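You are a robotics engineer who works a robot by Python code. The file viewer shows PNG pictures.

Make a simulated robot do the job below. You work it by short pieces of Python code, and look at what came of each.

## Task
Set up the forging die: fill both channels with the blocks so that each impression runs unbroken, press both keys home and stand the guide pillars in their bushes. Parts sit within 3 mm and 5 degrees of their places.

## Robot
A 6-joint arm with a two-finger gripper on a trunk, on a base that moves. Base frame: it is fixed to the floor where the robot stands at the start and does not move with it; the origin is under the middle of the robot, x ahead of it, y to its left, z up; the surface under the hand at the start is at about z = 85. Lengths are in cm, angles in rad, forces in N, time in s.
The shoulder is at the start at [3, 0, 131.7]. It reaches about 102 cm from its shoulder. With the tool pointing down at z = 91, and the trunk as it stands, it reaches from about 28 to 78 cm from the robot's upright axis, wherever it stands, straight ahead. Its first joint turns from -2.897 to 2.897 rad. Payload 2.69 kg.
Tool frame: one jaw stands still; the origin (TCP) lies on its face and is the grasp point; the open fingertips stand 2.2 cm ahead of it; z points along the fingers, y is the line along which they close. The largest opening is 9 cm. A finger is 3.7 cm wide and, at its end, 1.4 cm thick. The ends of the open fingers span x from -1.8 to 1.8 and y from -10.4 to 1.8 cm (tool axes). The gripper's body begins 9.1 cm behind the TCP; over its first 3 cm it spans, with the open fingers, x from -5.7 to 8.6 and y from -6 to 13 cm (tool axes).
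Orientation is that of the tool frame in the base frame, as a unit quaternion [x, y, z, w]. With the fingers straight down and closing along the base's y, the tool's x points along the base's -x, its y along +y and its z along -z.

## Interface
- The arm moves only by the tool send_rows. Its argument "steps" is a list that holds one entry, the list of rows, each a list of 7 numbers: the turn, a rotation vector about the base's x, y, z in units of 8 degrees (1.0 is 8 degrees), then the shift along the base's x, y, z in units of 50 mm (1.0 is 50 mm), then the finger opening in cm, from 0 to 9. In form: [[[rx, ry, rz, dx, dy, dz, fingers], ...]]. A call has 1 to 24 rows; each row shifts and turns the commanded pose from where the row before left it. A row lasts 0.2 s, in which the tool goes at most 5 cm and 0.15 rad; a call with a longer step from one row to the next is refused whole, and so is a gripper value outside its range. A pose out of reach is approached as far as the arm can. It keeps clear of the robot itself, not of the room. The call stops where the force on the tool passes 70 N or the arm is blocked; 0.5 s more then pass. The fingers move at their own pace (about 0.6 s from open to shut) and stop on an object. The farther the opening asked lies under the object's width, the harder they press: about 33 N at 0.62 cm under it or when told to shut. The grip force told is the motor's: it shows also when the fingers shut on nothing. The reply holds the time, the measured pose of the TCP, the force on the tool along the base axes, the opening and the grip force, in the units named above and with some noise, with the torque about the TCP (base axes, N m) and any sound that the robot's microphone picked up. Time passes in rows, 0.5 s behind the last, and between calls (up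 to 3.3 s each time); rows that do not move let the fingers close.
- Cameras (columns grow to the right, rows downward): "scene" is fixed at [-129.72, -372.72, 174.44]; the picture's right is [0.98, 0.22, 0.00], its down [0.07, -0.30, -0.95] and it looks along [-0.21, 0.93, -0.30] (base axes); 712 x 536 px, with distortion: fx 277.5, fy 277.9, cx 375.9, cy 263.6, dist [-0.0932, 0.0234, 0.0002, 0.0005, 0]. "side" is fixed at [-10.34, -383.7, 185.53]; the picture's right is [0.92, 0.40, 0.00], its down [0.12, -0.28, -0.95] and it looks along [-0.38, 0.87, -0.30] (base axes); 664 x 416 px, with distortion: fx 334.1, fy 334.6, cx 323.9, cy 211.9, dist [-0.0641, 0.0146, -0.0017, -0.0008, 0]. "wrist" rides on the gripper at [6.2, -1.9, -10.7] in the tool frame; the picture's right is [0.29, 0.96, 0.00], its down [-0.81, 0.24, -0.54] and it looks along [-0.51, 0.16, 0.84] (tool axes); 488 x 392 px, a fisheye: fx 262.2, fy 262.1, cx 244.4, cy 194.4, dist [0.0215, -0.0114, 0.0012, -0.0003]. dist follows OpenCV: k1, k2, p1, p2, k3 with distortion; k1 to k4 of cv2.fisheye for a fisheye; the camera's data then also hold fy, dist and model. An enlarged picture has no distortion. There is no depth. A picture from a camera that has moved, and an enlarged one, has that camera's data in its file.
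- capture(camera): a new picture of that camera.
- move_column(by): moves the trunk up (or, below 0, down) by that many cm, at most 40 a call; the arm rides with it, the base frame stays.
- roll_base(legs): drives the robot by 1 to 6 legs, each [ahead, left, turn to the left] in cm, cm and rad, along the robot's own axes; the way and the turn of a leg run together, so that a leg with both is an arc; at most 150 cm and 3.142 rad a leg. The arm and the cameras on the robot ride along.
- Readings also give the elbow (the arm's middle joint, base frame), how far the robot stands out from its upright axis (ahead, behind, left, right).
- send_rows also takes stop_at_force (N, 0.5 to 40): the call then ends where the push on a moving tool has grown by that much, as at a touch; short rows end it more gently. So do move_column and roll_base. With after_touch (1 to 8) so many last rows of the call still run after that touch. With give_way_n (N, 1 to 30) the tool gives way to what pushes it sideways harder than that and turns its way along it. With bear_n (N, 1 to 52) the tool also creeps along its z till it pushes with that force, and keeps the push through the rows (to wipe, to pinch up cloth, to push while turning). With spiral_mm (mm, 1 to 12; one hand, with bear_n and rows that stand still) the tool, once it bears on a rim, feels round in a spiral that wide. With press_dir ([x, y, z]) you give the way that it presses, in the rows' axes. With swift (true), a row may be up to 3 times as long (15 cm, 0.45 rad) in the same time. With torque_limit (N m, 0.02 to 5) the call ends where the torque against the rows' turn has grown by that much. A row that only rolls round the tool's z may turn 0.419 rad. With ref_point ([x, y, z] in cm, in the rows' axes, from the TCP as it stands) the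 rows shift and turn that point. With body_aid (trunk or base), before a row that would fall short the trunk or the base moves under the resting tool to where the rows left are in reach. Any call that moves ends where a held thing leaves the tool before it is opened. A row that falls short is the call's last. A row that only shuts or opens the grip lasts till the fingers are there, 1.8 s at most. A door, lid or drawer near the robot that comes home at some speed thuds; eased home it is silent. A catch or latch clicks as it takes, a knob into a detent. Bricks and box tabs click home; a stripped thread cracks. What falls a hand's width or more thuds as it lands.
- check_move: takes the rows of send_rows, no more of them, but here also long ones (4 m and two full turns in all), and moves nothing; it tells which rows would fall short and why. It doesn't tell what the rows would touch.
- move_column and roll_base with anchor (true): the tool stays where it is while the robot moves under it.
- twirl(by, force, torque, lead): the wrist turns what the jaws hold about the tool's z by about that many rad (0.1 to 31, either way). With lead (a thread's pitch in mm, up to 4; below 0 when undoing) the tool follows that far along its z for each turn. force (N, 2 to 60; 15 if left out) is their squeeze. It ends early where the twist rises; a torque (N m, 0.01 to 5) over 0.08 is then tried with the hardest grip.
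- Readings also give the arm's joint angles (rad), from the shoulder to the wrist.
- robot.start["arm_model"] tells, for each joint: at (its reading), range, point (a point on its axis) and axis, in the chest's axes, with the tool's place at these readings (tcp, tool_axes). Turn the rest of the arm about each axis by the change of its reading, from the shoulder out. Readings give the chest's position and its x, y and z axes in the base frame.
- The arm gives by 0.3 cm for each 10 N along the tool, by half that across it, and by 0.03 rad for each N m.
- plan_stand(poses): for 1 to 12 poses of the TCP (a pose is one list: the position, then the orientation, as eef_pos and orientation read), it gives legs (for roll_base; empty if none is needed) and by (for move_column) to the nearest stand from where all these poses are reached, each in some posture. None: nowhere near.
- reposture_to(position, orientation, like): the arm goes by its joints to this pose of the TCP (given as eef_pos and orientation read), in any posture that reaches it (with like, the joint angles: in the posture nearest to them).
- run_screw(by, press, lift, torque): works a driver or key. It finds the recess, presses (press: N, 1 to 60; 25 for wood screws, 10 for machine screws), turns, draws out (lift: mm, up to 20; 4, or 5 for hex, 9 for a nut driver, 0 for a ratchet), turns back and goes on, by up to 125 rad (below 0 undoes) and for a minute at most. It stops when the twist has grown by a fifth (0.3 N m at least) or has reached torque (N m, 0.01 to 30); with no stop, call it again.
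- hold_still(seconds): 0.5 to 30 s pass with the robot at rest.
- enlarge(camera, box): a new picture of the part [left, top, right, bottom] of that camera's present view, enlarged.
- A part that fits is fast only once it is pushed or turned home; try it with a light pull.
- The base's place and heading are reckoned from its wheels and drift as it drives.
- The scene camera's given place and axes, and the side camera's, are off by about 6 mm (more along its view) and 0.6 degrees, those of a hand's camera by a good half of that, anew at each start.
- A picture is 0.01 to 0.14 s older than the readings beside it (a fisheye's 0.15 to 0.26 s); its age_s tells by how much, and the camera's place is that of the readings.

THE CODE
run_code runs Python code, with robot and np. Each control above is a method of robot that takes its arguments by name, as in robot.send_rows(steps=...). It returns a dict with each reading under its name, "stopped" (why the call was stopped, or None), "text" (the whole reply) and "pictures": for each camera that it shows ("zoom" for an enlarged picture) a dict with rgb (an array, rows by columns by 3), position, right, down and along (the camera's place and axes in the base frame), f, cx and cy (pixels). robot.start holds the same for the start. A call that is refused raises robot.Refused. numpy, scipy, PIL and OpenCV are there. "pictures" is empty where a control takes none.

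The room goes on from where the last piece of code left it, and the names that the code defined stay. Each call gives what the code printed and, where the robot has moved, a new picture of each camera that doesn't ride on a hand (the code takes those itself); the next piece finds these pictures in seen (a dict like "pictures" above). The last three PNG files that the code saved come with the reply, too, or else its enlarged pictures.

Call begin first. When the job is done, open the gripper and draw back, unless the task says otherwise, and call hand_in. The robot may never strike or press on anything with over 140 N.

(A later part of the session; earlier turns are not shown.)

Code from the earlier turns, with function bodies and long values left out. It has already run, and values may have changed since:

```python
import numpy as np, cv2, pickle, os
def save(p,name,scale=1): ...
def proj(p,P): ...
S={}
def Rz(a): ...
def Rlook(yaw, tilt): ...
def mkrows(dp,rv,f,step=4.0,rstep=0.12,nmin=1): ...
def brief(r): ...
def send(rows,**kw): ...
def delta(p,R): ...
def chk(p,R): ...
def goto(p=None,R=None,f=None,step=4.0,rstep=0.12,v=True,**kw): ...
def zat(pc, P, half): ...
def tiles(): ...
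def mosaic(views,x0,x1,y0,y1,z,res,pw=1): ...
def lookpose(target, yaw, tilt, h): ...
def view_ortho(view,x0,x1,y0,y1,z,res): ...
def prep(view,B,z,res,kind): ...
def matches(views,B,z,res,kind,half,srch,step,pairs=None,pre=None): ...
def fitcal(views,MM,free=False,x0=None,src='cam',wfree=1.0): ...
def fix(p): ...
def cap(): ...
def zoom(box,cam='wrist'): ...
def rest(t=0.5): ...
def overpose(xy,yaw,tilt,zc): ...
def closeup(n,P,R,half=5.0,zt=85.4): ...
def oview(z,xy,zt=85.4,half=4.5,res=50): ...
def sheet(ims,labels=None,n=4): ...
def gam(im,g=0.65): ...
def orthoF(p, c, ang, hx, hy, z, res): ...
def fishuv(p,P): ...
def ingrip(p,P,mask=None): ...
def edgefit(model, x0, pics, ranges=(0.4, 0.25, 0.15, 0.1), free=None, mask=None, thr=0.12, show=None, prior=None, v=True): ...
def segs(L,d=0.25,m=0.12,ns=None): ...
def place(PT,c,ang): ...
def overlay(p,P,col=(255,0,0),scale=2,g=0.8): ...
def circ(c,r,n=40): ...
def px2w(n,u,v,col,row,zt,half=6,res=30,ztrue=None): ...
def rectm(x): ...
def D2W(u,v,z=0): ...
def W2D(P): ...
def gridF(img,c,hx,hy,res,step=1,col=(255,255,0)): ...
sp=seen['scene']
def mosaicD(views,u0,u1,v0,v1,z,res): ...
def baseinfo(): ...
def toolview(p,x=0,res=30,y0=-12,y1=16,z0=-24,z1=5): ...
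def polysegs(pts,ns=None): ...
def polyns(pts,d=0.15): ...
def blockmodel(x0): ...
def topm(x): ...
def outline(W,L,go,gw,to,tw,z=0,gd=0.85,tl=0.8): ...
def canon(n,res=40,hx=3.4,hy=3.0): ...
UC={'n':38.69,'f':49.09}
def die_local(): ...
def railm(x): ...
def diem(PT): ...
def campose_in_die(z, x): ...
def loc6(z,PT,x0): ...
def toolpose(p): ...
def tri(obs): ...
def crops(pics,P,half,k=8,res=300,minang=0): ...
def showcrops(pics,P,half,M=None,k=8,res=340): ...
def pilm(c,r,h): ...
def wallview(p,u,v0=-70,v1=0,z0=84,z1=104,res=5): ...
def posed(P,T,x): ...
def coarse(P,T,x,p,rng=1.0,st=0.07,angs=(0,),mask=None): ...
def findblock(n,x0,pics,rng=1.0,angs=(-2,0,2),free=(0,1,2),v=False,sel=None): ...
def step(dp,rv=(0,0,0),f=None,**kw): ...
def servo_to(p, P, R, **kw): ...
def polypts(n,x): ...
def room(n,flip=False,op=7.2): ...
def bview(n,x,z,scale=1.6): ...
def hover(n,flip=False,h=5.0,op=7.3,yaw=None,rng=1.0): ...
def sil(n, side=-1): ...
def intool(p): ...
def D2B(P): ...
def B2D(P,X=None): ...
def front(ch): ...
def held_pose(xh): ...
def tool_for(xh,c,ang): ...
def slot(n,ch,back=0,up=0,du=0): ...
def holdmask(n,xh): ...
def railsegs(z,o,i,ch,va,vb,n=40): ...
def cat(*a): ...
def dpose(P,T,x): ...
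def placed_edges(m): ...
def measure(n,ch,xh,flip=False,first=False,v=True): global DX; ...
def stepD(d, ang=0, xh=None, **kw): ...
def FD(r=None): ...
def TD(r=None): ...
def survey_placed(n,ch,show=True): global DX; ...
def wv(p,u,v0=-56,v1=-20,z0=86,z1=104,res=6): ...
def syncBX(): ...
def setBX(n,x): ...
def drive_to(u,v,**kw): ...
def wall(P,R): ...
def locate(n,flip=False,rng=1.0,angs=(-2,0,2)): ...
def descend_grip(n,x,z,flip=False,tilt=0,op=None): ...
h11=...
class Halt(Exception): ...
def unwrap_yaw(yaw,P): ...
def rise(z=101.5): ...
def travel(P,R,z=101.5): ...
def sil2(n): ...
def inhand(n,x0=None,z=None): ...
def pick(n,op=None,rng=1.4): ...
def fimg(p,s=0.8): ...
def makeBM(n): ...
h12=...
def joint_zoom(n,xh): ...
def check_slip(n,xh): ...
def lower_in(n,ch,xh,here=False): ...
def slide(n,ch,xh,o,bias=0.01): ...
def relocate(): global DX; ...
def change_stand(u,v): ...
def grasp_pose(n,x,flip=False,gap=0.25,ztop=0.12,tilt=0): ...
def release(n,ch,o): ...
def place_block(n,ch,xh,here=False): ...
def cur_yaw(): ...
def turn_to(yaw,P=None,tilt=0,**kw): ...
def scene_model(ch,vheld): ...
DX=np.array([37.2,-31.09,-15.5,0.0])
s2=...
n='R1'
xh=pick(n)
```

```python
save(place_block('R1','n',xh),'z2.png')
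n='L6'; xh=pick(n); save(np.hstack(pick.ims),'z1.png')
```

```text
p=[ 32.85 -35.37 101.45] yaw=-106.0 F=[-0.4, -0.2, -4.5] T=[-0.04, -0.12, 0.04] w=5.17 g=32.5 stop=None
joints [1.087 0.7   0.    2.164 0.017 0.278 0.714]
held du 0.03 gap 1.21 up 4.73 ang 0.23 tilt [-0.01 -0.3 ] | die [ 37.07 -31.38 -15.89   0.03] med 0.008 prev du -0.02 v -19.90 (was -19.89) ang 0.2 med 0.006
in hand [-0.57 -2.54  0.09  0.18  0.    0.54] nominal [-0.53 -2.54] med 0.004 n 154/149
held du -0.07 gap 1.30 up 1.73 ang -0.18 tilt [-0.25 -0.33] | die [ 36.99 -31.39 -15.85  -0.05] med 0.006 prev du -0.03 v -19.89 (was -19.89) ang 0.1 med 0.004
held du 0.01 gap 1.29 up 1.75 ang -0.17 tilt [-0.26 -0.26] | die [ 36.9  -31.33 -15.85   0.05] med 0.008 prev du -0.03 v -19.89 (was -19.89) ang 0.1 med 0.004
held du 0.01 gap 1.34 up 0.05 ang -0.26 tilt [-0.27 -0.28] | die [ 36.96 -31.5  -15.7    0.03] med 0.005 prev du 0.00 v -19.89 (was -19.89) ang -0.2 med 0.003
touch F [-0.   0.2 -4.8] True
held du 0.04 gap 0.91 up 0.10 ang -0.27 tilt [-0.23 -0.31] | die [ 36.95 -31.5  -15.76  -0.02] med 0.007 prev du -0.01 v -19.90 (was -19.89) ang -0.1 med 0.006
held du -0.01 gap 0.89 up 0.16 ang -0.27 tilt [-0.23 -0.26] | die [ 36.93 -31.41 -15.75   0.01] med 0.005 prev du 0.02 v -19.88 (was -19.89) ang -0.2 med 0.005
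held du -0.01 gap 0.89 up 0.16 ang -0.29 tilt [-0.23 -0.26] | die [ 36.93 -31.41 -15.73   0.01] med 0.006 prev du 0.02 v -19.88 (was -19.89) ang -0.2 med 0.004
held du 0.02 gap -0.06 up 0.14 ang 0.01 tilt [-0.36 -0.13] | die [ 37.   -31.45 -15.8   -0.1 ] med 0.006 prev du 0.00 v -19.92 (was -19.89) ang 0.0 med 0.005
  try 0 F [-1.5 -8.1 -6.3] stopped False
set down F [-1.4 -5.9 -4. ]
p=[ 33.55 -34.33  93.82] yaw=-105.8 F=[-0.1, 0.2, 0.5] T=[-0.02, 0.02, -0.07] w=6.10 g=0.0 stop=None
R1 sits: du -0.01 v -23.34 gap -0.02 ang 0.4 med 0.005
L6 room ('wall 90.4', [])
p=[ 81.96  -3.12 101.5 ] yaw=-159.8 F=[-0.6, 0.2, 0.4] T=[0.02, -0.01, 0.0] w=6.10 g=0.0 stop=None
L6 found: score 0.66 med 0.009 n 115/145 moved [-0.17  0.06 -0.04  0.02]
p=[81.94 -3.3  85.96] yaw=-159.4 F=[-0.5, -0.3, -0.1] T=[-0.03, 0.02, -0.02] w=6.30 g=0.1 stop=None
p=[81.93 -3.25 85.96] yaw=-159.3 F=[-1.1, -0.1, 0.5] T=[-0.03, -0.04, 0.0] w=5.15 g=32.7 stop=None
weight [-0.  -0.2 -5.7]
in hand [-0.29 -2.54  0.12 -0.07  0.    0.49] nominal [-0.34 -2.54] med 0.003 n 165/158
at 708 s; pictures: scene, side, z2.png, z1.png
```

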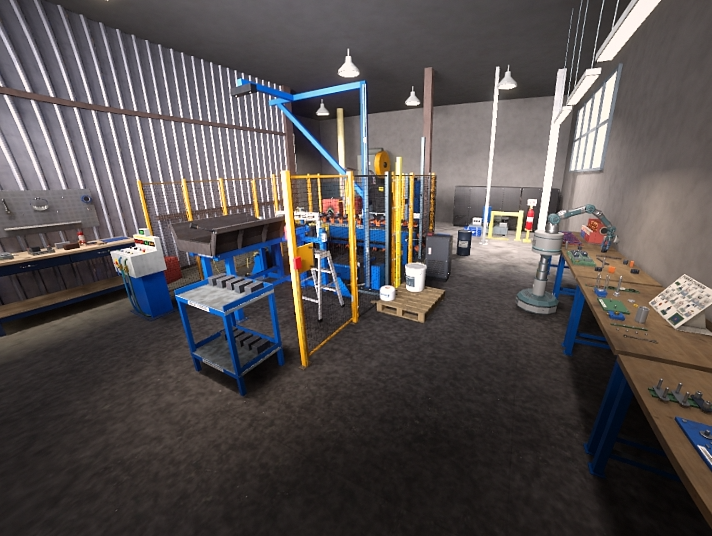

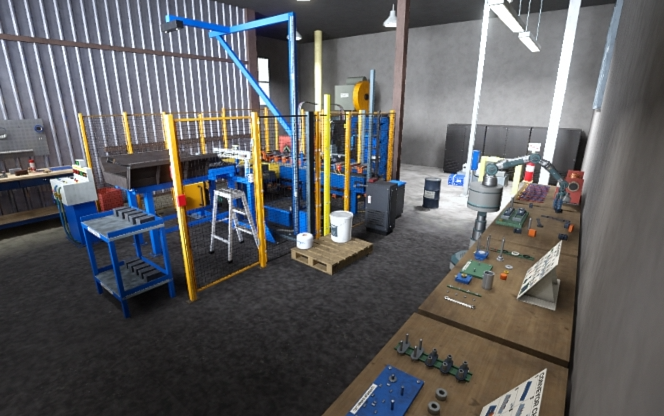

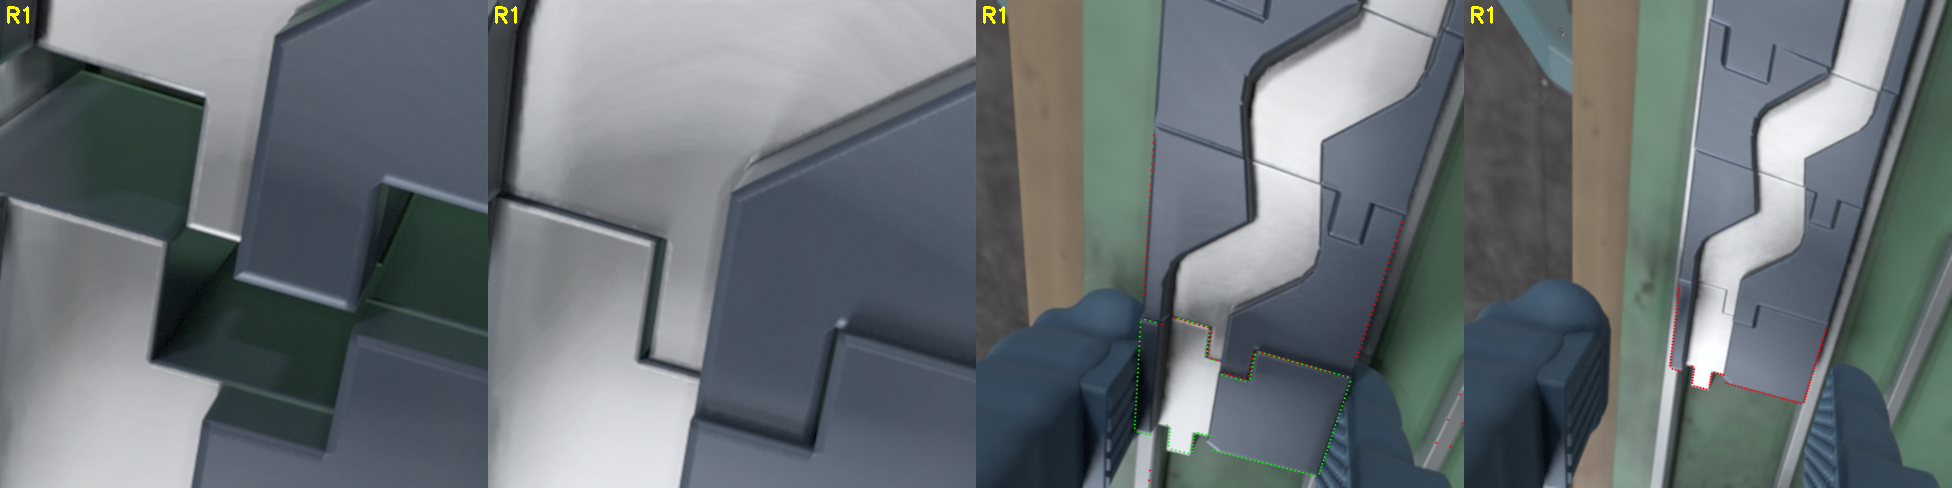

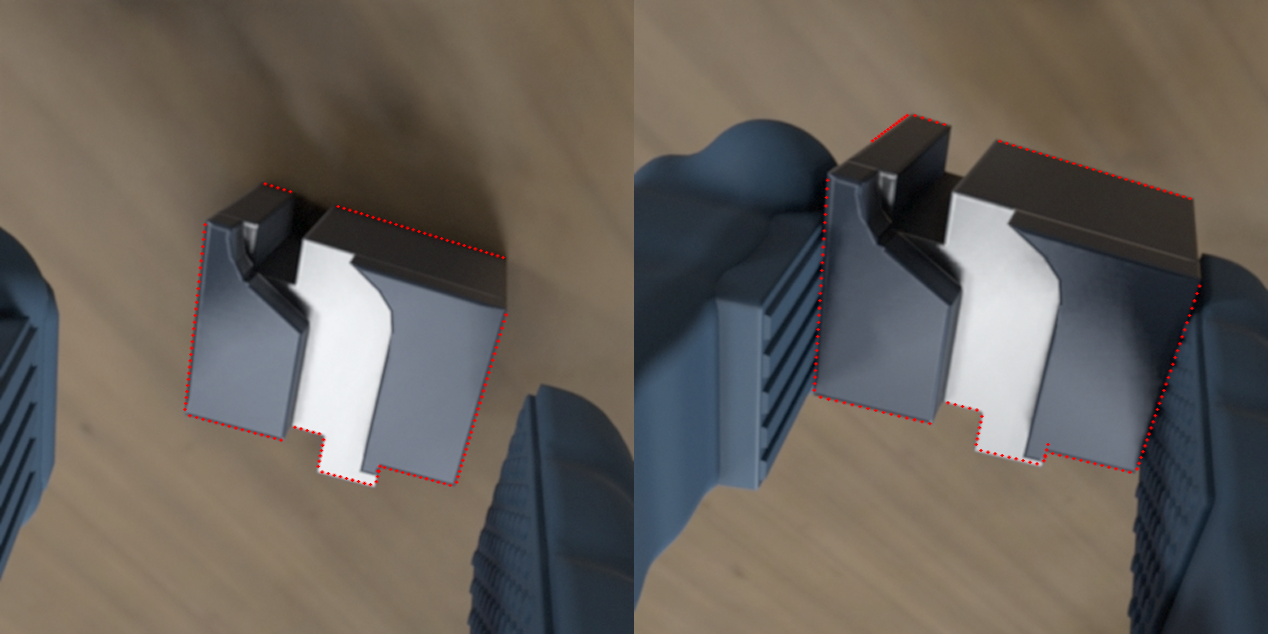

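```python
save(place_block('L6','n',xh),'z2.png')
n='L3'; xh=pick(n); save(np.hstack(pick.ims),'z1.png')
```

```text
p=[ 32.22 -38.37 101.63] yaw=-106.4 F=[0.1, 0.6, -6.0] T=[-0.06, -0.13, 0.01] w=5.15 g=33.1 stop=None
joints [1.133 0.728 0.    2.093 0.    0.321 0.693]
held du -0.14 gap 1.23 up 4.40 ang -0.38 tilt [ 0.05 -0.22] | die [ 37.18 -31.39 -15.88   0.06] med 0.007 prev du -0.01 v -23.35 (was -23.34) ang 0.4 med 0.005
in hand [-0.28 -2.54 -0.05 -0.08  0.    0.59] nominal [-0.34 -2.54] med 0.007 n 165/158
held du 0.02 gap 1.29 up 1.67 ang 0.08 tilt [ 0.03 -0.25] | die [ 37.07 -31.31 -15.91   0.01] med 0.007 prev du 0.01 v -23.34 (was -23.34) ang 0.1 med 0.003
held du 0.01 gap 1.32 up 0.12 ang 0.11 tilt [-0.03 -0.24] | die [ 37.04 -31.52 -15.84  -0.07] med 0.005 prev du 0.00 v -23.33 (was -23.34) ang 0.1 med 0.003
touch F [ 0.2  0.1 -5.2] True
held du 0.03 gap 0.89 up 0.32 ang 0.03 tilt [-0.05 -0.24] | die [ 37.06 -31.52 -15.82  -0.11] med 0.006 prev du 0.05 v -23.22 (was -23.34) ang 0.1 med 0.004
held du 0.03 gap 0.89 up 0.32 ang 0.07 tilt [-0.05 -0.24] | die [ 37.07 -31.53 -15.85  -0.12] med 0.007 prev du 0.04 v -23.22 (was -23.34) ang 0.2 med 0.004
held du 0.07 gap 0.87 up 0.22 ang 0.08 tilt [-0.02 -0.16] | die [ 37.02 -31.43 -15.76  -0.04] med 0.005 prev du 0.02 v -23.33 (was -23.34) ang 0.2 med 0.003
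held du 0.05 gap -0.09 up 0.20 ang -0.09 tilt [-0.07  0.09] | die [ 36.99 -31.48 -15.64   0.02] med 0.005 prev du 0.03 v -23.39 (was -23.34) ang -0.0 med 0.007
  try 0 F [-0.4 -7.4 -6.9] stopped False
set down F [-1.1 -5.1 -6.6]
p=[ 32.58 -37.29  94.06] yaw=-105.9 F=[-0.8, -0.3, -0.1] T=[-0.03, 0.0, 0.03] w=6.02 g=0.0 stop=None
L6 sits: du 0.02 v -26.76 gap 0.05 ang 0.1 med 0.009
L3 room ('wall 62.0', [])
p=[ 60.22  16.9  101.53] yaw=172.9 F=[-0.1, 0.0, -0.1] T=[0.02, -0.02, 0.02] w=6.02 g=0.0 stop=None
L3 found: score 0.65 med 0.003 n 95/127 moved [ 0.06 -0.15  0.15  0.17]
p=[60.2  16.86 85.77] yaw=172.4 F=[0.4, 0.3, 0.5] T=[0.0, 0.0, 0.03] w=6.32 g=0.0 stop=None
p=[60.25 16.92 85.77] yaw=172.3 F=[0.3, -0.8, 1.0] T=[0.0, 0.0, -0.03] w=5.20 g=32.8 stop=None
weight [ 0.2 -0.1 -3.8]
in hand [-0.48 -2.54  0.34  0.08  0.    0.3 ] nominal [-0.53 -2.54] med 0.002 n 160/140
at 761 s; pictures: scene, side, z2.png, z1.png
```

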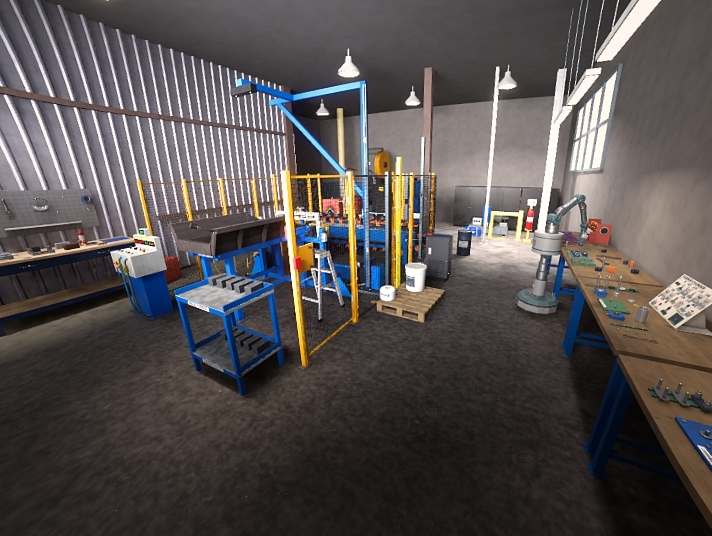

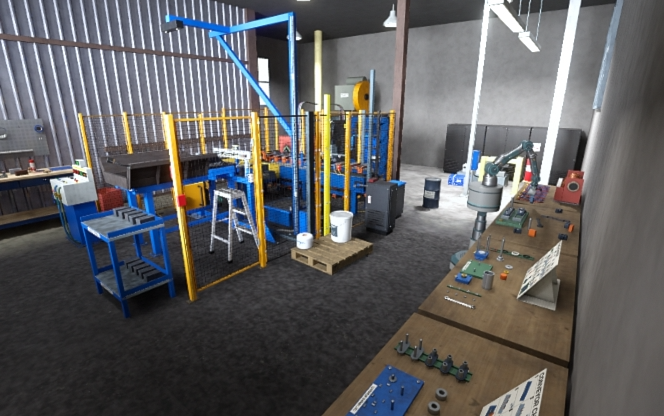

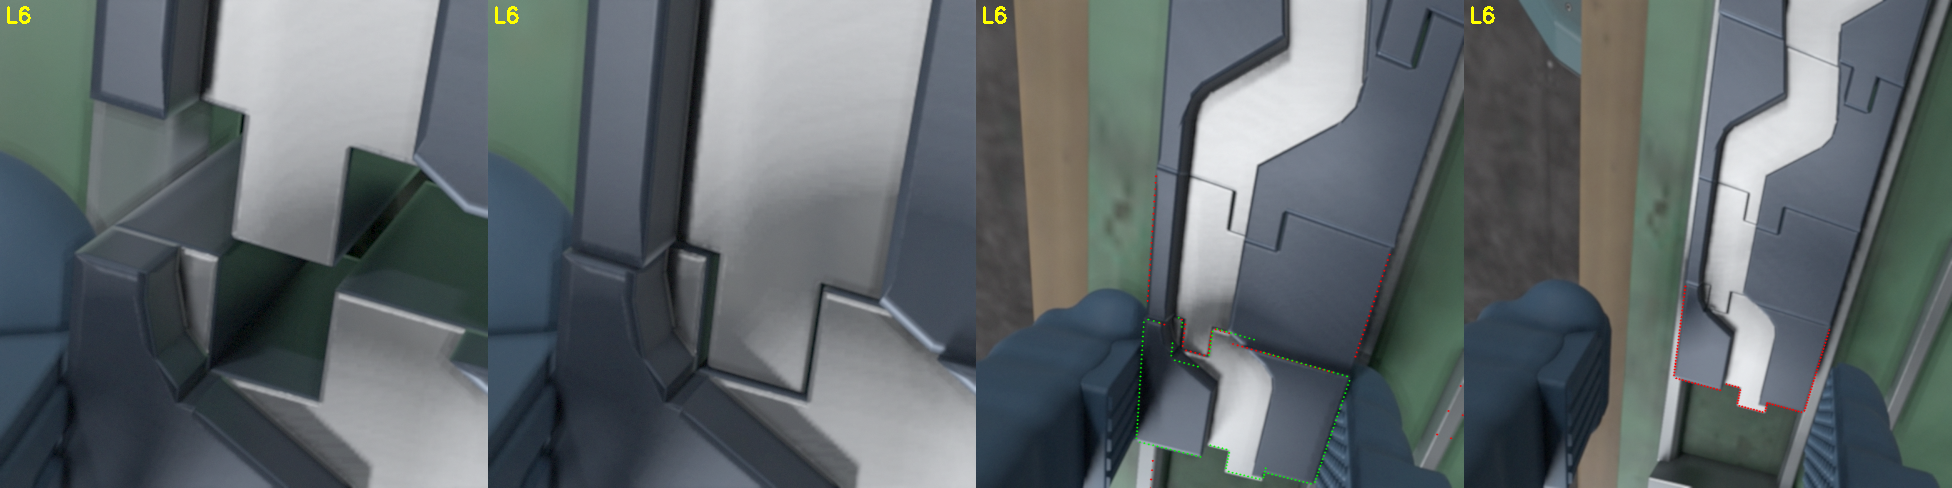

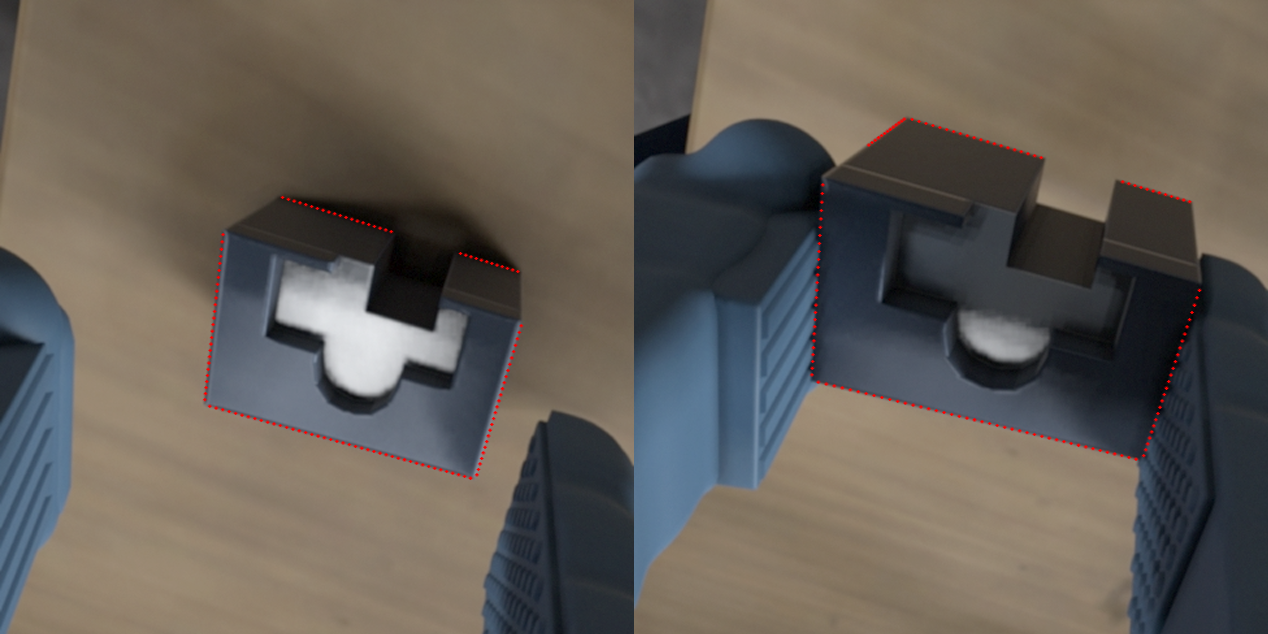

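```python
save(place_block('L3','n',xh),'z2.png')
n='L1'; xh=pick(n); save(np.hstack(pick.ims),'z1.png')
```

```text
p=[ 31.08 -42.23 101.51] yaw=-106.1 F=[0.0, 0.0, -4.2] T=[-0.03, -0.09, -0.02] w=5.20 g=33.2 stop=None
joints [1.173 0.759 0.    2.    0.002 0.386 0.658]
held du 0.16 gap 1.01 up 4.62 ang -0.39 tilt [ 0.26 -0.42] | die [ 37.08 -31.44 -15.88  -0.08] med 0.012 prev du 0.01 v -26.76 (was -26.76) ang 0.2 med 0.003
in hand [-0.49 -2.54  0.35  0.12  0.    0.95] nominal [-0.53 -2.54] med 0.006 n 148/140
held du 0.02 gap 1.24 up 4.56 ang 0.11 tilt [ 0.19 -0.43] | die [ 37.11 -31.34 -15.88  -0.06] med 0.013 prev du 0.01 v -26.75 (was -26.76) ang 0.2 med 0.006
held du -0.05 gap 1.32 up 1.76 ang -0.04 tilt [ 0.14 -0.35] | die [ 37.01 -31.42 -15.9    0.02] med 0.010 prev du 0.04 v -26.76 (was -26.76) ang -0.0 med 0.003
held du 0.06 gap 1.31 up 1.75 ang -0.05 tilt [ 0.12 -0.37] | die [ 36.98 -31.23 -15.84   0.01] med 0.009 prev du 0.03 v -26.76 (was -26.76) ang -0.0 med 0.003
held du 0.05 gap 1.31 up 1.75 ang -0.08 tilt [ 0.12 -0.37] | die [ 36.98 -31.24 -15.81   0.01] med 0.009 prev du 0.03 v -26.75 (was -26.76) ang -0.1 med 0.003
held du -0.02 gap 1.36 up 0.83 ang -0.04 tilt [ 0.1  -0.24] | die [ 37.03 -31.28 -15.69  -0.05] med 0.010 prev du 0.05 v -26.76 (was -26.76) ang -0.1 med 0.003
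Traceback (most recent call last):
  File "code73", line 2, in <module>
    save(place_block('L3','n',xh),'z2.png')
         ~~~~~~~~~~~^^^^^^^^^^^^^
  File "code63", line 3, in place_block
    o=lower_in(n,ch,xh,here); o=slide(n,ch,xh,o)
Halt: touch in rails p=[ 30.94 -42.25  89.43] yaw=-106.1 F=[-0.5, 0.0, -2.9] T=[-0.07, -0.07, -0.03] w=5.20 g=32.9 stop=stopped in row 5: the force on the tool changed by as much as was asked; the commanded pose now lies on the row's line, as far along as the tool got
at 782 s; pictures: scene, side, z1.png
```

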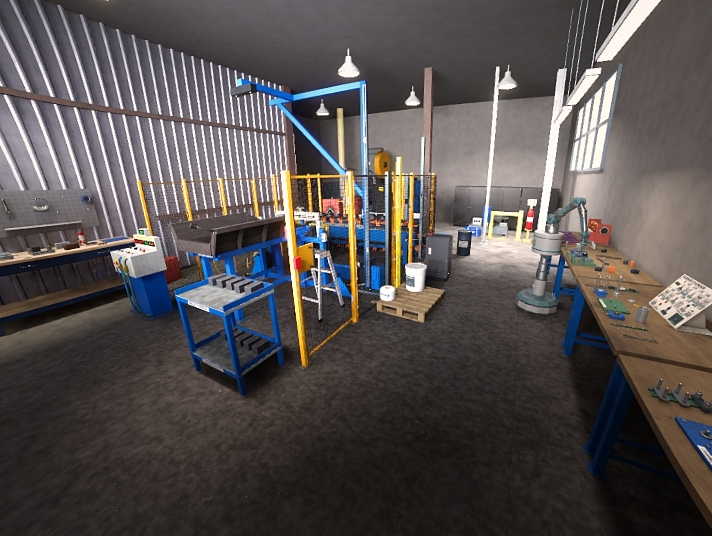

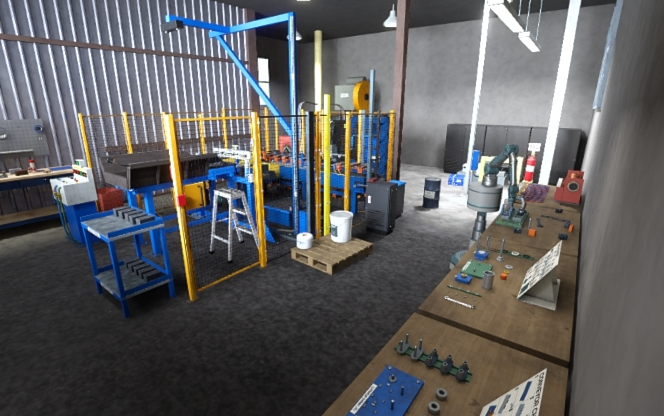

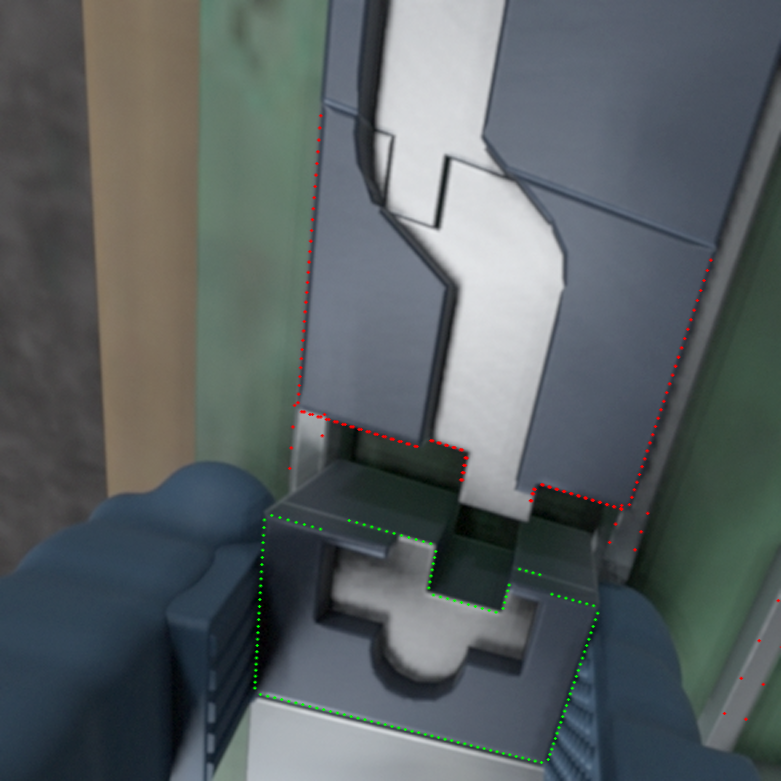

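```python
def meanFT(k=6):
    F=[];T=[]
    for i in range(k): r=rest(0.5); F.append(r['mean force']); T.append(r['wrist_torque'])
    R=Rz(DX[2]).T; return R@np.mean(F,0),R@np.mean(T,0)
stepD([0,0,0.25]); F0,T0=meanFT(); print(F0,T0)
stepD([0,0,-0.42],step=0.1); F1,T1=meanFT(); print('dF',F1-F0,'dT',T1-T0)
o=measure('L3','n',xh)
z1=zoom([100,170,300,330]); uv=proj(sp,S['p']); z2=zoom([uv[0]-12,uv[1]-12,uv[0]+12,uv[1]+8],'scene')
stepD([0,0,0.5])
save(np.hstack([gam(z1['rgb'],0.6),cv2.resize(gam(z2['rgb'],0.7),(650,488))]),'z1.png',1.3)
```

```text
[ 0.00364335  0.09796855 -4.63666667] [-0.02390815 -0.12443454 -0.        ]
dF [4.55143911 0.60326362 0.77333333] dT [ 0.03309898 -0.12400274 -0.00333333]
held du 0.03 gap 1.35 up 0.61 ang 0.01 tilt [-0.08 -0.31] | die [ 36.96 -31.31 -15.84   0.03] med 0.004 prev du 0.09 v -26.76 (was -26.76) ang -0.1 med 0.003
at 791 s; pictures: scene, side, z1.png
```

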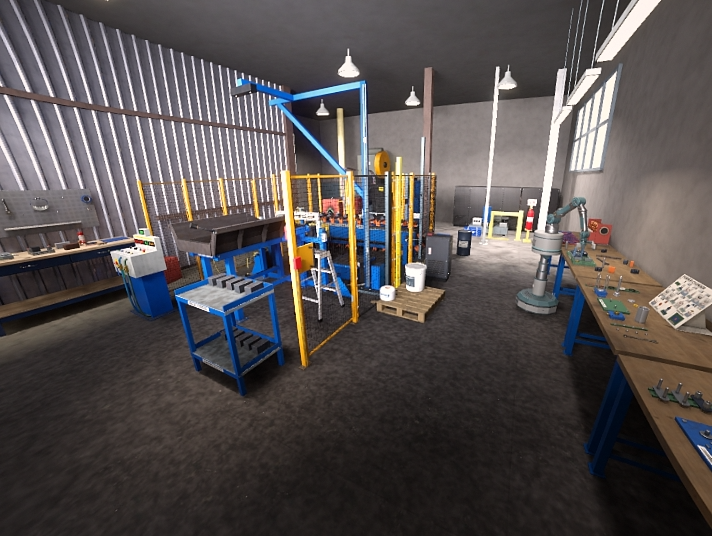

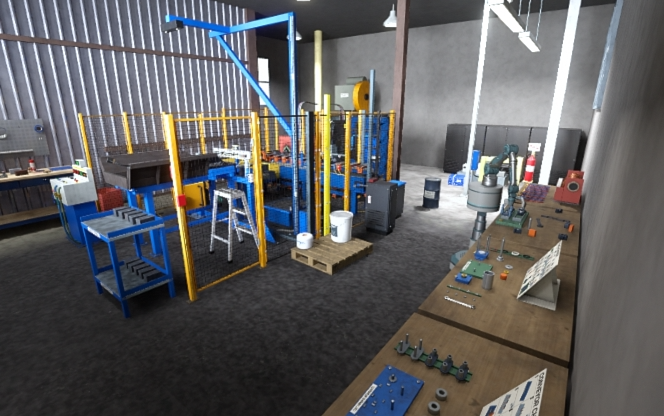

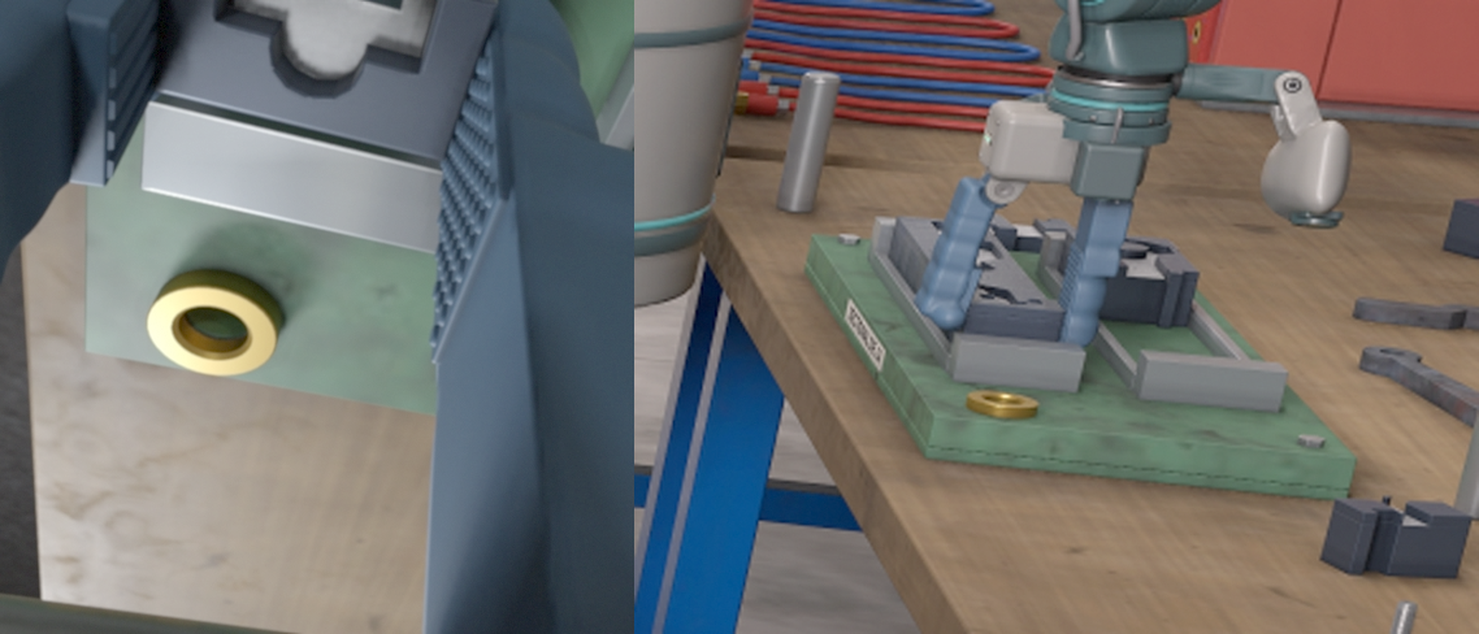

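```python
n='L3'; ch='n'
stepD([0.09,0.1,0]); o=measure(n,ch,xh); print(FD())
r=stepD([0,0,0.4-o['up']],step=0.15,stop_at_force=5); print(brief(r)); o=measure(n,ch,xh); print(FD())
if not r['stopped']:
    r=stepD([0,0,-0.8],step=0.1,stop_at_force=3.5); o=measure(n,ch,xh); print('touch F',FD(),bool(r['stopped']))
    if r['stopped'] and o['up']<0.3:
        stepD([0,0,0.08]); o=slide(n,ch,xh,o)
        save(sheet(slide.ims[-2:]+[cv2.resize(o['im'],(488,488))],n=3),'z1.png')
```

```text
held du 0.02 gap 1.21 up 1.12 ang -0.05 tilt [ 0.22 -0.36] | die [ 36.94 -31.26 -15.73  -0.06] med 0.005 prev du 0.08 v -26.77 (was -26.76) ang 0.0 med 0.004
[-0.4  0.5 -4.6]
p=[ 31.08 -42.08  89.12] yaw=-106.3 F=[1.2, -0.5, -4.7] T=[-0.01, -0.11, -0.01] w=5.20 g=32.6 stop=None
held du 0.09 gap 1.26 up 0.37 ang 0.15 tilt [ 0.03 -0.33] | die [ 36.95 -31.44 -15.99   0.06] med 0.013 prev du 0.12 v -26.78 (was -26.76) ang 0.0 med 0.002
[ 0.3  0.1 -4.8]
held du 0.08 gap 1.24 up 0.31 ang 0.07 tilt [ 0.08 -0.33] | die [ 36.84 -31.37 -15.84   0.04] med 0.008 prev du 0.11 v -26.78 (was -26.76) ang -0.0 med 0.003
touch F [ 0.9 -0.  -4.5] True
at 796 s; pictures: scene, side, 1626_zoom.png, 1627_zoom.png, 1628_zoom.png
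```

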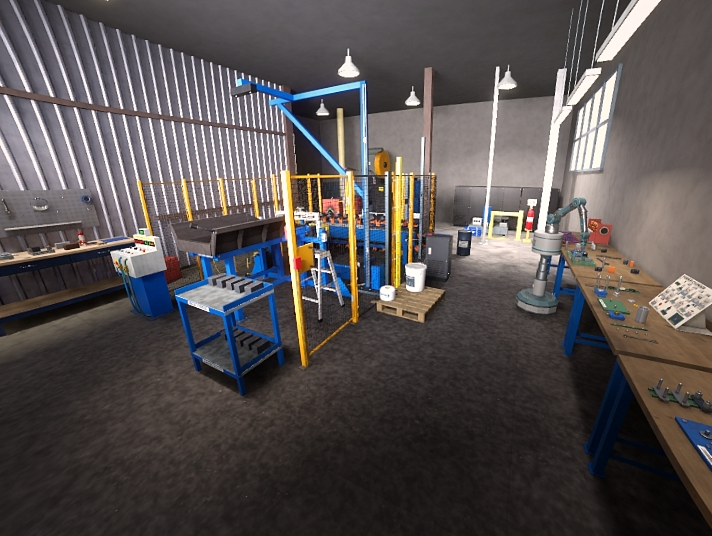

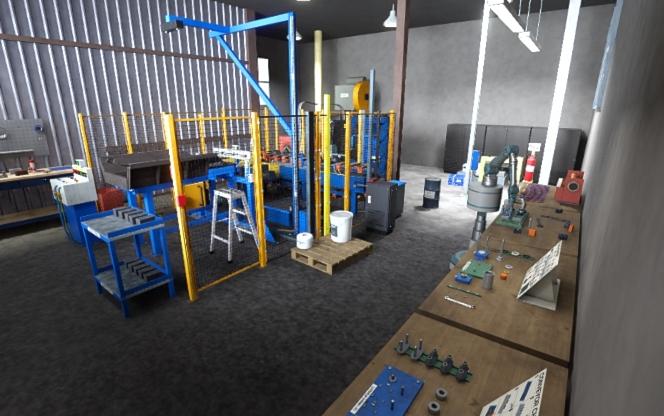

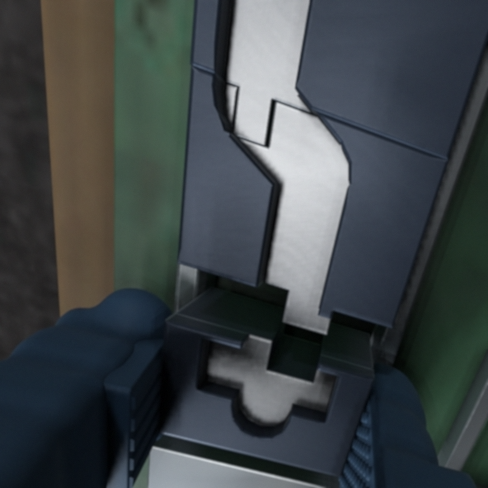

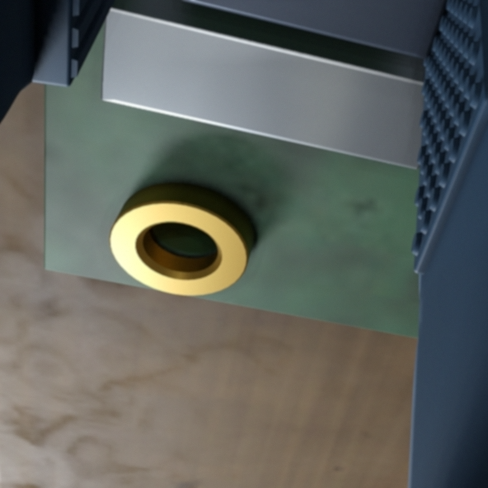

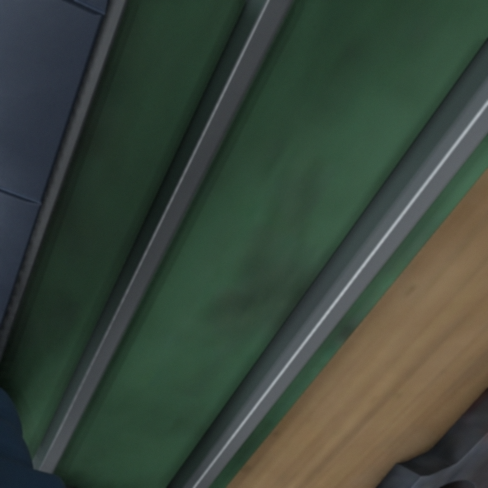

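```python
stepD([0.03,0,0])
for i in range(6):
    stepD([0,0,-0.08]); rest(1); print(S['p'],FD(),TD())
    if FD()[2]>-2.5: break
o=measure(n,ch,xh); save(np.hstack([joint_zoom(n,xh),cv2.resize(o['im'],(488,488))]),'z1.png')
```

```text
[ 31.09 -41.84  88.91] [-0.  -0.1 -4.7] [-0.01 -0.15  0.01]
[ 31.1 -42.   88.8] [-0.1 -0.3 -4.5] [-0.02 -0.13 -0.01]
[ 31.1 -42.   88.8] [-0.3  0.2 -4.4] [-0.03 -0.12 -0.02]
[ 31.13 -41.97  88.72] [-0.1 -0.1 -4.6] [ 0.01 -0.08  0.03]
[ 31.12 -41.99  88.71] [ 0.2  0.5 -2.3] [-0.02 -0.13  0.  ]
held du 0.10 gap 1.21 up -0.00 ang 0.18 tilt [ 0.17 -0.39] | die [ 36.92 -31.35 -15.99   0.03] med 0.011 prev du 0.13 v -26.78 (was -26.76) ang 0.1 med 0.003
at 804 s; pictures: scene, side, z1.png
```

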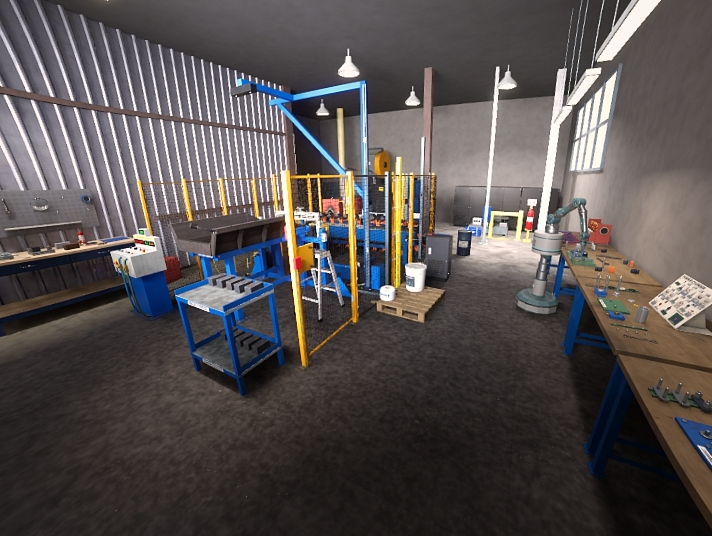

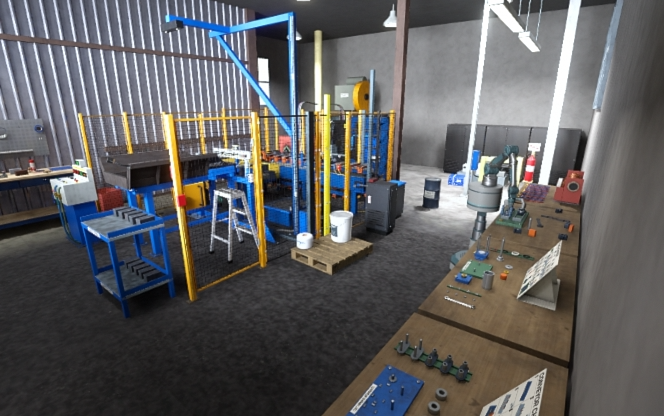

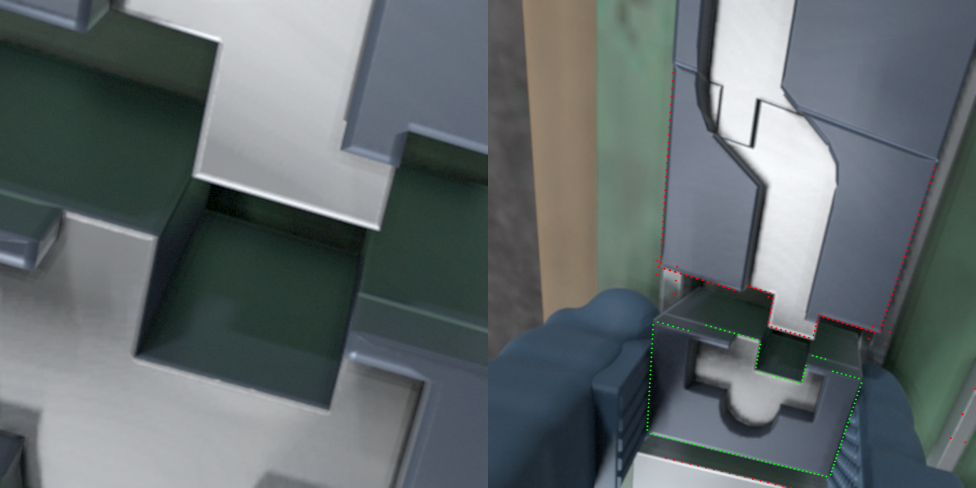

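```python
def slide(n,ch,xh,o,bias=0.01):
    if o['gap']>1.0: stepD([0,o['gap']-0.95,0],step=0.15)
    for i in range(3):
        rest(1.0); o=measure(n,ch,xh); e=UC[ch]+np.clip(o['du'],-0.18,0.18)+bias-o['c'][0]
        if abs(e)<0.022: break
        stepD([np.clip(e,-0.12,0.12),0,0])
    slide.ims=[joint_zoom(n,xh)]
    for k in range(6):
        r=stepD([0,o['gap']+0.3,0],step=0.08,stop_at_force=9)
        o=measure(n,ch,xh); print('  try',k,'F',FD(),'stopped',bool(r['stopped']))
        if o['gap']<0.12 and (r['stopped'] or FD()[1]<-2): slide.ims.append(joint_zoom(n,xh)); return o
        if o['gap']>0.62:
            slide.ims.append(joint_zoom(n,xh))
            e=UC[ch]+np.clip(o['du'],-0.18,0.18)+bias-o['c'][0]; s=1 if e>=0 else -1; a=0.10+0.03*k
            pre=max(0.0,0.16+FD()[1]/50)
            rows=[]
            for d in [(0,pre,0),(s*a,0,0),(0,0,0),(-2*s*a,0,0),(0,0,0),(s*a+e,0,0)]:
                rows+=mkrows(Rz(DX[2])@np.array(d,float),np.zeros(3),S['f'],step=0.06)
            send(rows); o=measure(n,ch,xh); print('  wiggled F',FD())
            if o['gap']>0.62 and FD()[1]<-3: stepD([0,-0.1,0])
    save(np.hstack([joint_zoom(n,xh),cv2.resize(o['im'],(488,488))]),'z1.png'); raise Halt('not mated')
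s3=h12[h12.index('def lower_in'):h12.index('def slide')].replace("e=UC[ch]+0.01-o['c'][0]","e=UC[ch]+0.01+np.clip(o['du'],-0.12,0.12)*(0.9 if ch=='n' else 0.6)-o['c'][0]")
s3=s3.replace("r=stepD([0,0,0.5-o['up']],step=0.3,stop_at_force=5)","r=stepD([0,0,0.45-o['up']],step=0.2,stop_at_force=8)").replace("step=0.1,stop_at_force=3.5","step=0.1,stop_at_force=4.5")
exec(s3)
stepD([0,0,0.15]); o=slide(n,ch,xh,o)
ims=slide.ims[-2:]+[cv2.resize(o['im'],(488,488))]
im=release(n,ch,o); save(sheet(ims+[cv2.resize(im,(488,488))]),'z2.png')
```

```text
held du 0.13 gap 0.98 up 0.07 ang 0.05 tilt [ 0.09 -0.27] | die [ 36.91 -31.26 -15.89   0.08] med 0.011 prev du 0.12 v -26.80 (was -26.76) ang 0.1 med 0.003
held du 0.15 gap 0.72 up 0.05 ang 0.17 tilt [-0.   -0.32] | die [ 36.97 -31.31 -15.94   0.08] med 0.014 prev du 0.13 v -26.80 (was -26.76) ang 0.1 med 0.003
  try 0 F [-0.  -0.  -4.5] stopped True
held du 0.18 gap 0.59 up 0.02 ang 0.23 tilt [ 0.  -0.4] | die [ 36.98 -31.33 -15.85   0.01] med 0.016 prev du 0.10 v -26.82 (was -26.76) ang -0.1 med 0.004
  wiggled F [-0.2  0.  -4.5]
held du 0.06 gap -0.07 up 0.13 ang 0.02 tilt [-0.03 -0.14] | die [ 37.04 -31.33 -15.68  -0.07] med 0.008 prev du 0.03 v -26.73 (was -26.76) ang 0.0 med 0.006
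  try 1 F [-1.6 -5.4 -5.8] stopped False
set down F [-0. -4. -4.]
p=[ 31.85 -40.68  93.8 ] yaw=-106.1 F=[-0.1, -0.4, -0.8] T=[-0.01, -0.02, 0.0] w=6.08 g=0.2 stop=None
L3 sits: du 0.03 v -30.09 gap -0.04 ang 0.3 med 0.004
at 823 s; pictures: scene, side, z2.png
```

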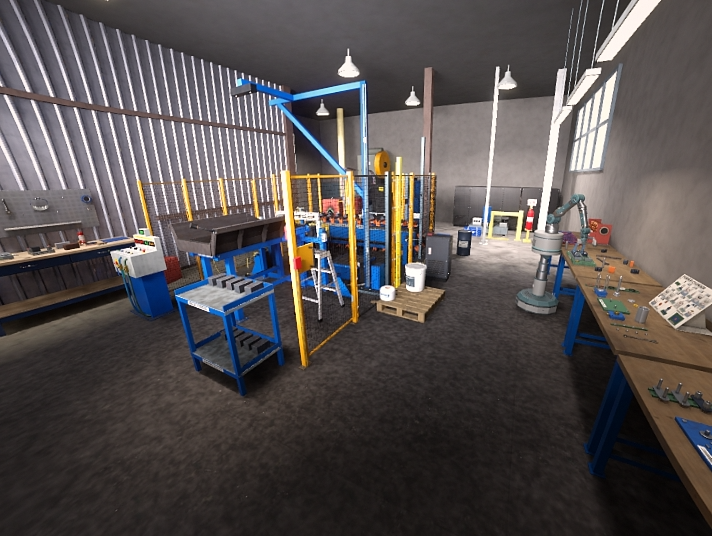

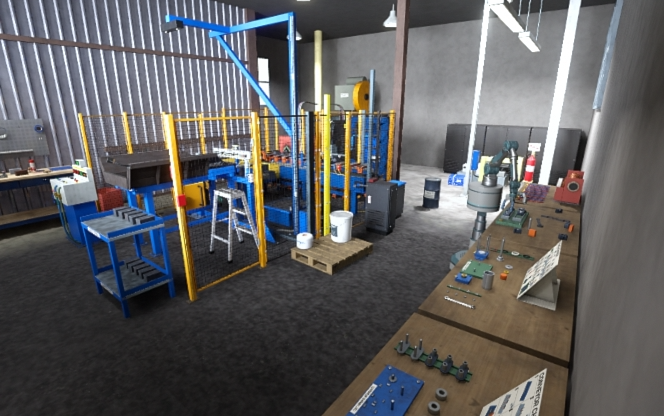

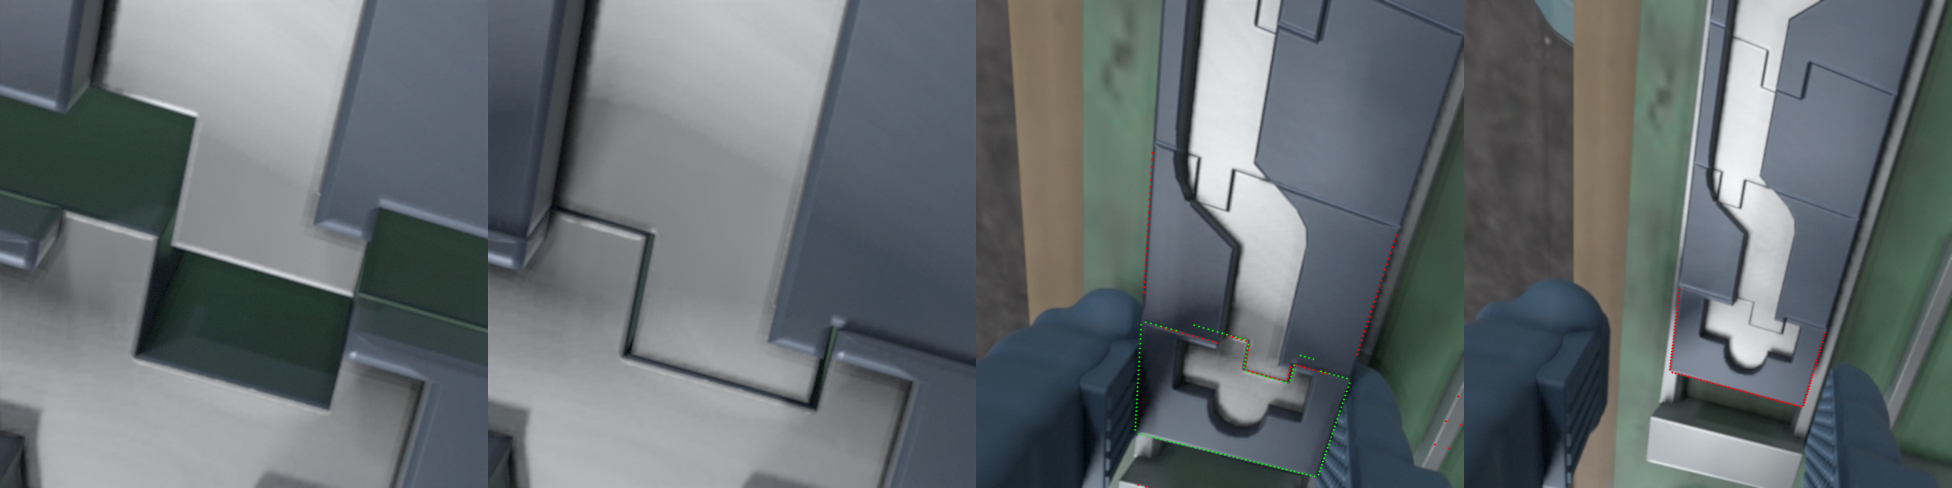

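```python
n='L1'; xh=pick(n); save(np.hstack(pick.ims),'z1.png',0.7)
save(place_block('L1','f',xh),'z2.png')
n='L7'; xh=pick(n); save(np.hstack(pick.ims),'z3.png',0.7)
```

```text
L1 room ('wall 63.4', [])
p=[ 50.93  -4.04 101.35] yaw=-103.0 F=[-0.4, -0.5, -0.7] T=[0.0, 0.0, -0.04] w=6.08 g=0.1 stop=None
L1 found: score 0.69 med 0.011 n 130/155 moved [ 0.11 -0.01 -0.15  0.15]
p=[51.13 -4.   85.92] yaw=-102.5 F=[0.5, -0.7, -1.0] T=[0.01, -0.03, -0.01] w=6.87 g=0.0 stop=None
p=[51.07 -3.97 85.95] yaw=-102.5 F=[-0.4, -0.6, 1.0] T=[0.0, -0.07, -0.01] w=5.78 g=33.1 stop=None
weight [-0.  -0.4 -6.2]
in hand [-0.32 -2.84  0.05 -0.16  0.    0.61] nominal [-0.34 -2.84] med 0.004 n 162/168
p=[ 45.   -32.16 101.48] yaw=-105.8 F=[-0.6, 0.1, -5.6] T=[-0.09, -0.2, -0.01] w=5.78 g=33.0 stop=None
joints [ 0.815  0.737  0.     2.053 -0.003  0.349  1.012]
held du -0.03 gap 1.12 up 4.53 ang -0.40 tilt [0.12 0.13] | die [ 37.03 -31.45 -15.99  -0.04] med 0.010 prev du -0.04 v -13.49 (was -13.46) ang 0.3 med 0.004
in hand [-0.28 -2.84  0.23 -0.21  0.    0.86] nominal [-0.34 -2.84] med 0.007 n 160/168
held du -0.08 gap 1.32 up 1.71 ang 0.18 tilt [-0.19  0.  ] | die [ 36.98 -31.5  -16.06  -0.1 ] med 0.009 prev du -0.05 v -13.48 (was -13.46) ang 0.2 med 0.004
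held du 0.02 gap 1.30 up 1.68 ang 0.18 tilt [-0.22  0.  ] | die [ 37.01 -31.43 -16.07  -0.08] med 0.009 prev du -0.05 v -13.48 (was -13.46) ang 0.1 med 0.004
held du 0.02 gap 1.39 up 0.14 ang 0.22 tilt [ 0.01 -0.08] | die [ 37.02 -31.51 -16.13  -0.03] med 0.011 prev du -0.07 v -13.46 (was -13.46) ang -0.1 med 0.007
touch F [-0.1 -0.1 -4.4] True
held du -0.01 gap 0.96 up 0.13 ang 0.26 tilt [-0.14 -0.01] | die [ 37.11 -31.5  -16.08   0.  ] med 0.012 prev du -0.08 v -13.48 (was -13.46) ang -0.1 med 0.005
held du -0.07 gap 0.90 up 0.13 ang 0.28 tilt [-0.11 -0.05] | die [ 37.15 -31.46 -16.13  -0.02] med 0.010 prev du -0.10 v -13.46 (was -13.46) ang 0.0 med 0.006
held du -0.08 gap -0.02 up 0.11 ang 0.22 tilt [-0.13  0.13] | die [ 37.08 -31.44 -15.97   0.07] med 0.012 prev du -0.07 v -13.50 (was -13.46) ang 0.5 med 0.006
  try 0 F [-0.3 -6.5 -8.3] stopped False
set down F [ 0.4 -5.3 -5.2]
p=[ 45.65 -30.82  94.01] yaw=-105.8 F=[0.3, 0.0, 0.0] T=[-0.02, 0.0, -0.01] w=6.70 g=0.1 stop=None
L1 sits: du -0.04 v -16.76 gap 0.03 ang 0.5 med 0.011
L7 room ('wall 86.2', [])
p=[ 82.77   7.56 101.41] yaw=108.7 F=[-0.1, -0.2, -0.4] T=[-0.02, -0.02, 0.01] w=6.70 g=0.0 stop=None
L7 found: score 0.64 med 0.009 n 113/146 moved [-0.04  0.04 -0.06 -0.01]
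p=[82.64  7.67 85.93] yaw=109.1 F=[-0.1, -0.9, -0.7] T=[0.04, 0.0, 0.0] w=6.90 g=0.0 stop=None
p=[82.59  7.69 85.94] yaw=109.1 F=[-0.7, -0.3, 0.3] T=[0.0, 0.13, -0.01] w=5.81 g=32.8 stop=None
weight [-0.1  0.3 -4.7]
in hand [-0.59 -2.84  0.05 -0.17  0.    0.56] nominal [-0.58 -2.84] med 0.003 n 165/159
at 882 s; pictures: scene, side, z1.png, z2.png, z3.png
```

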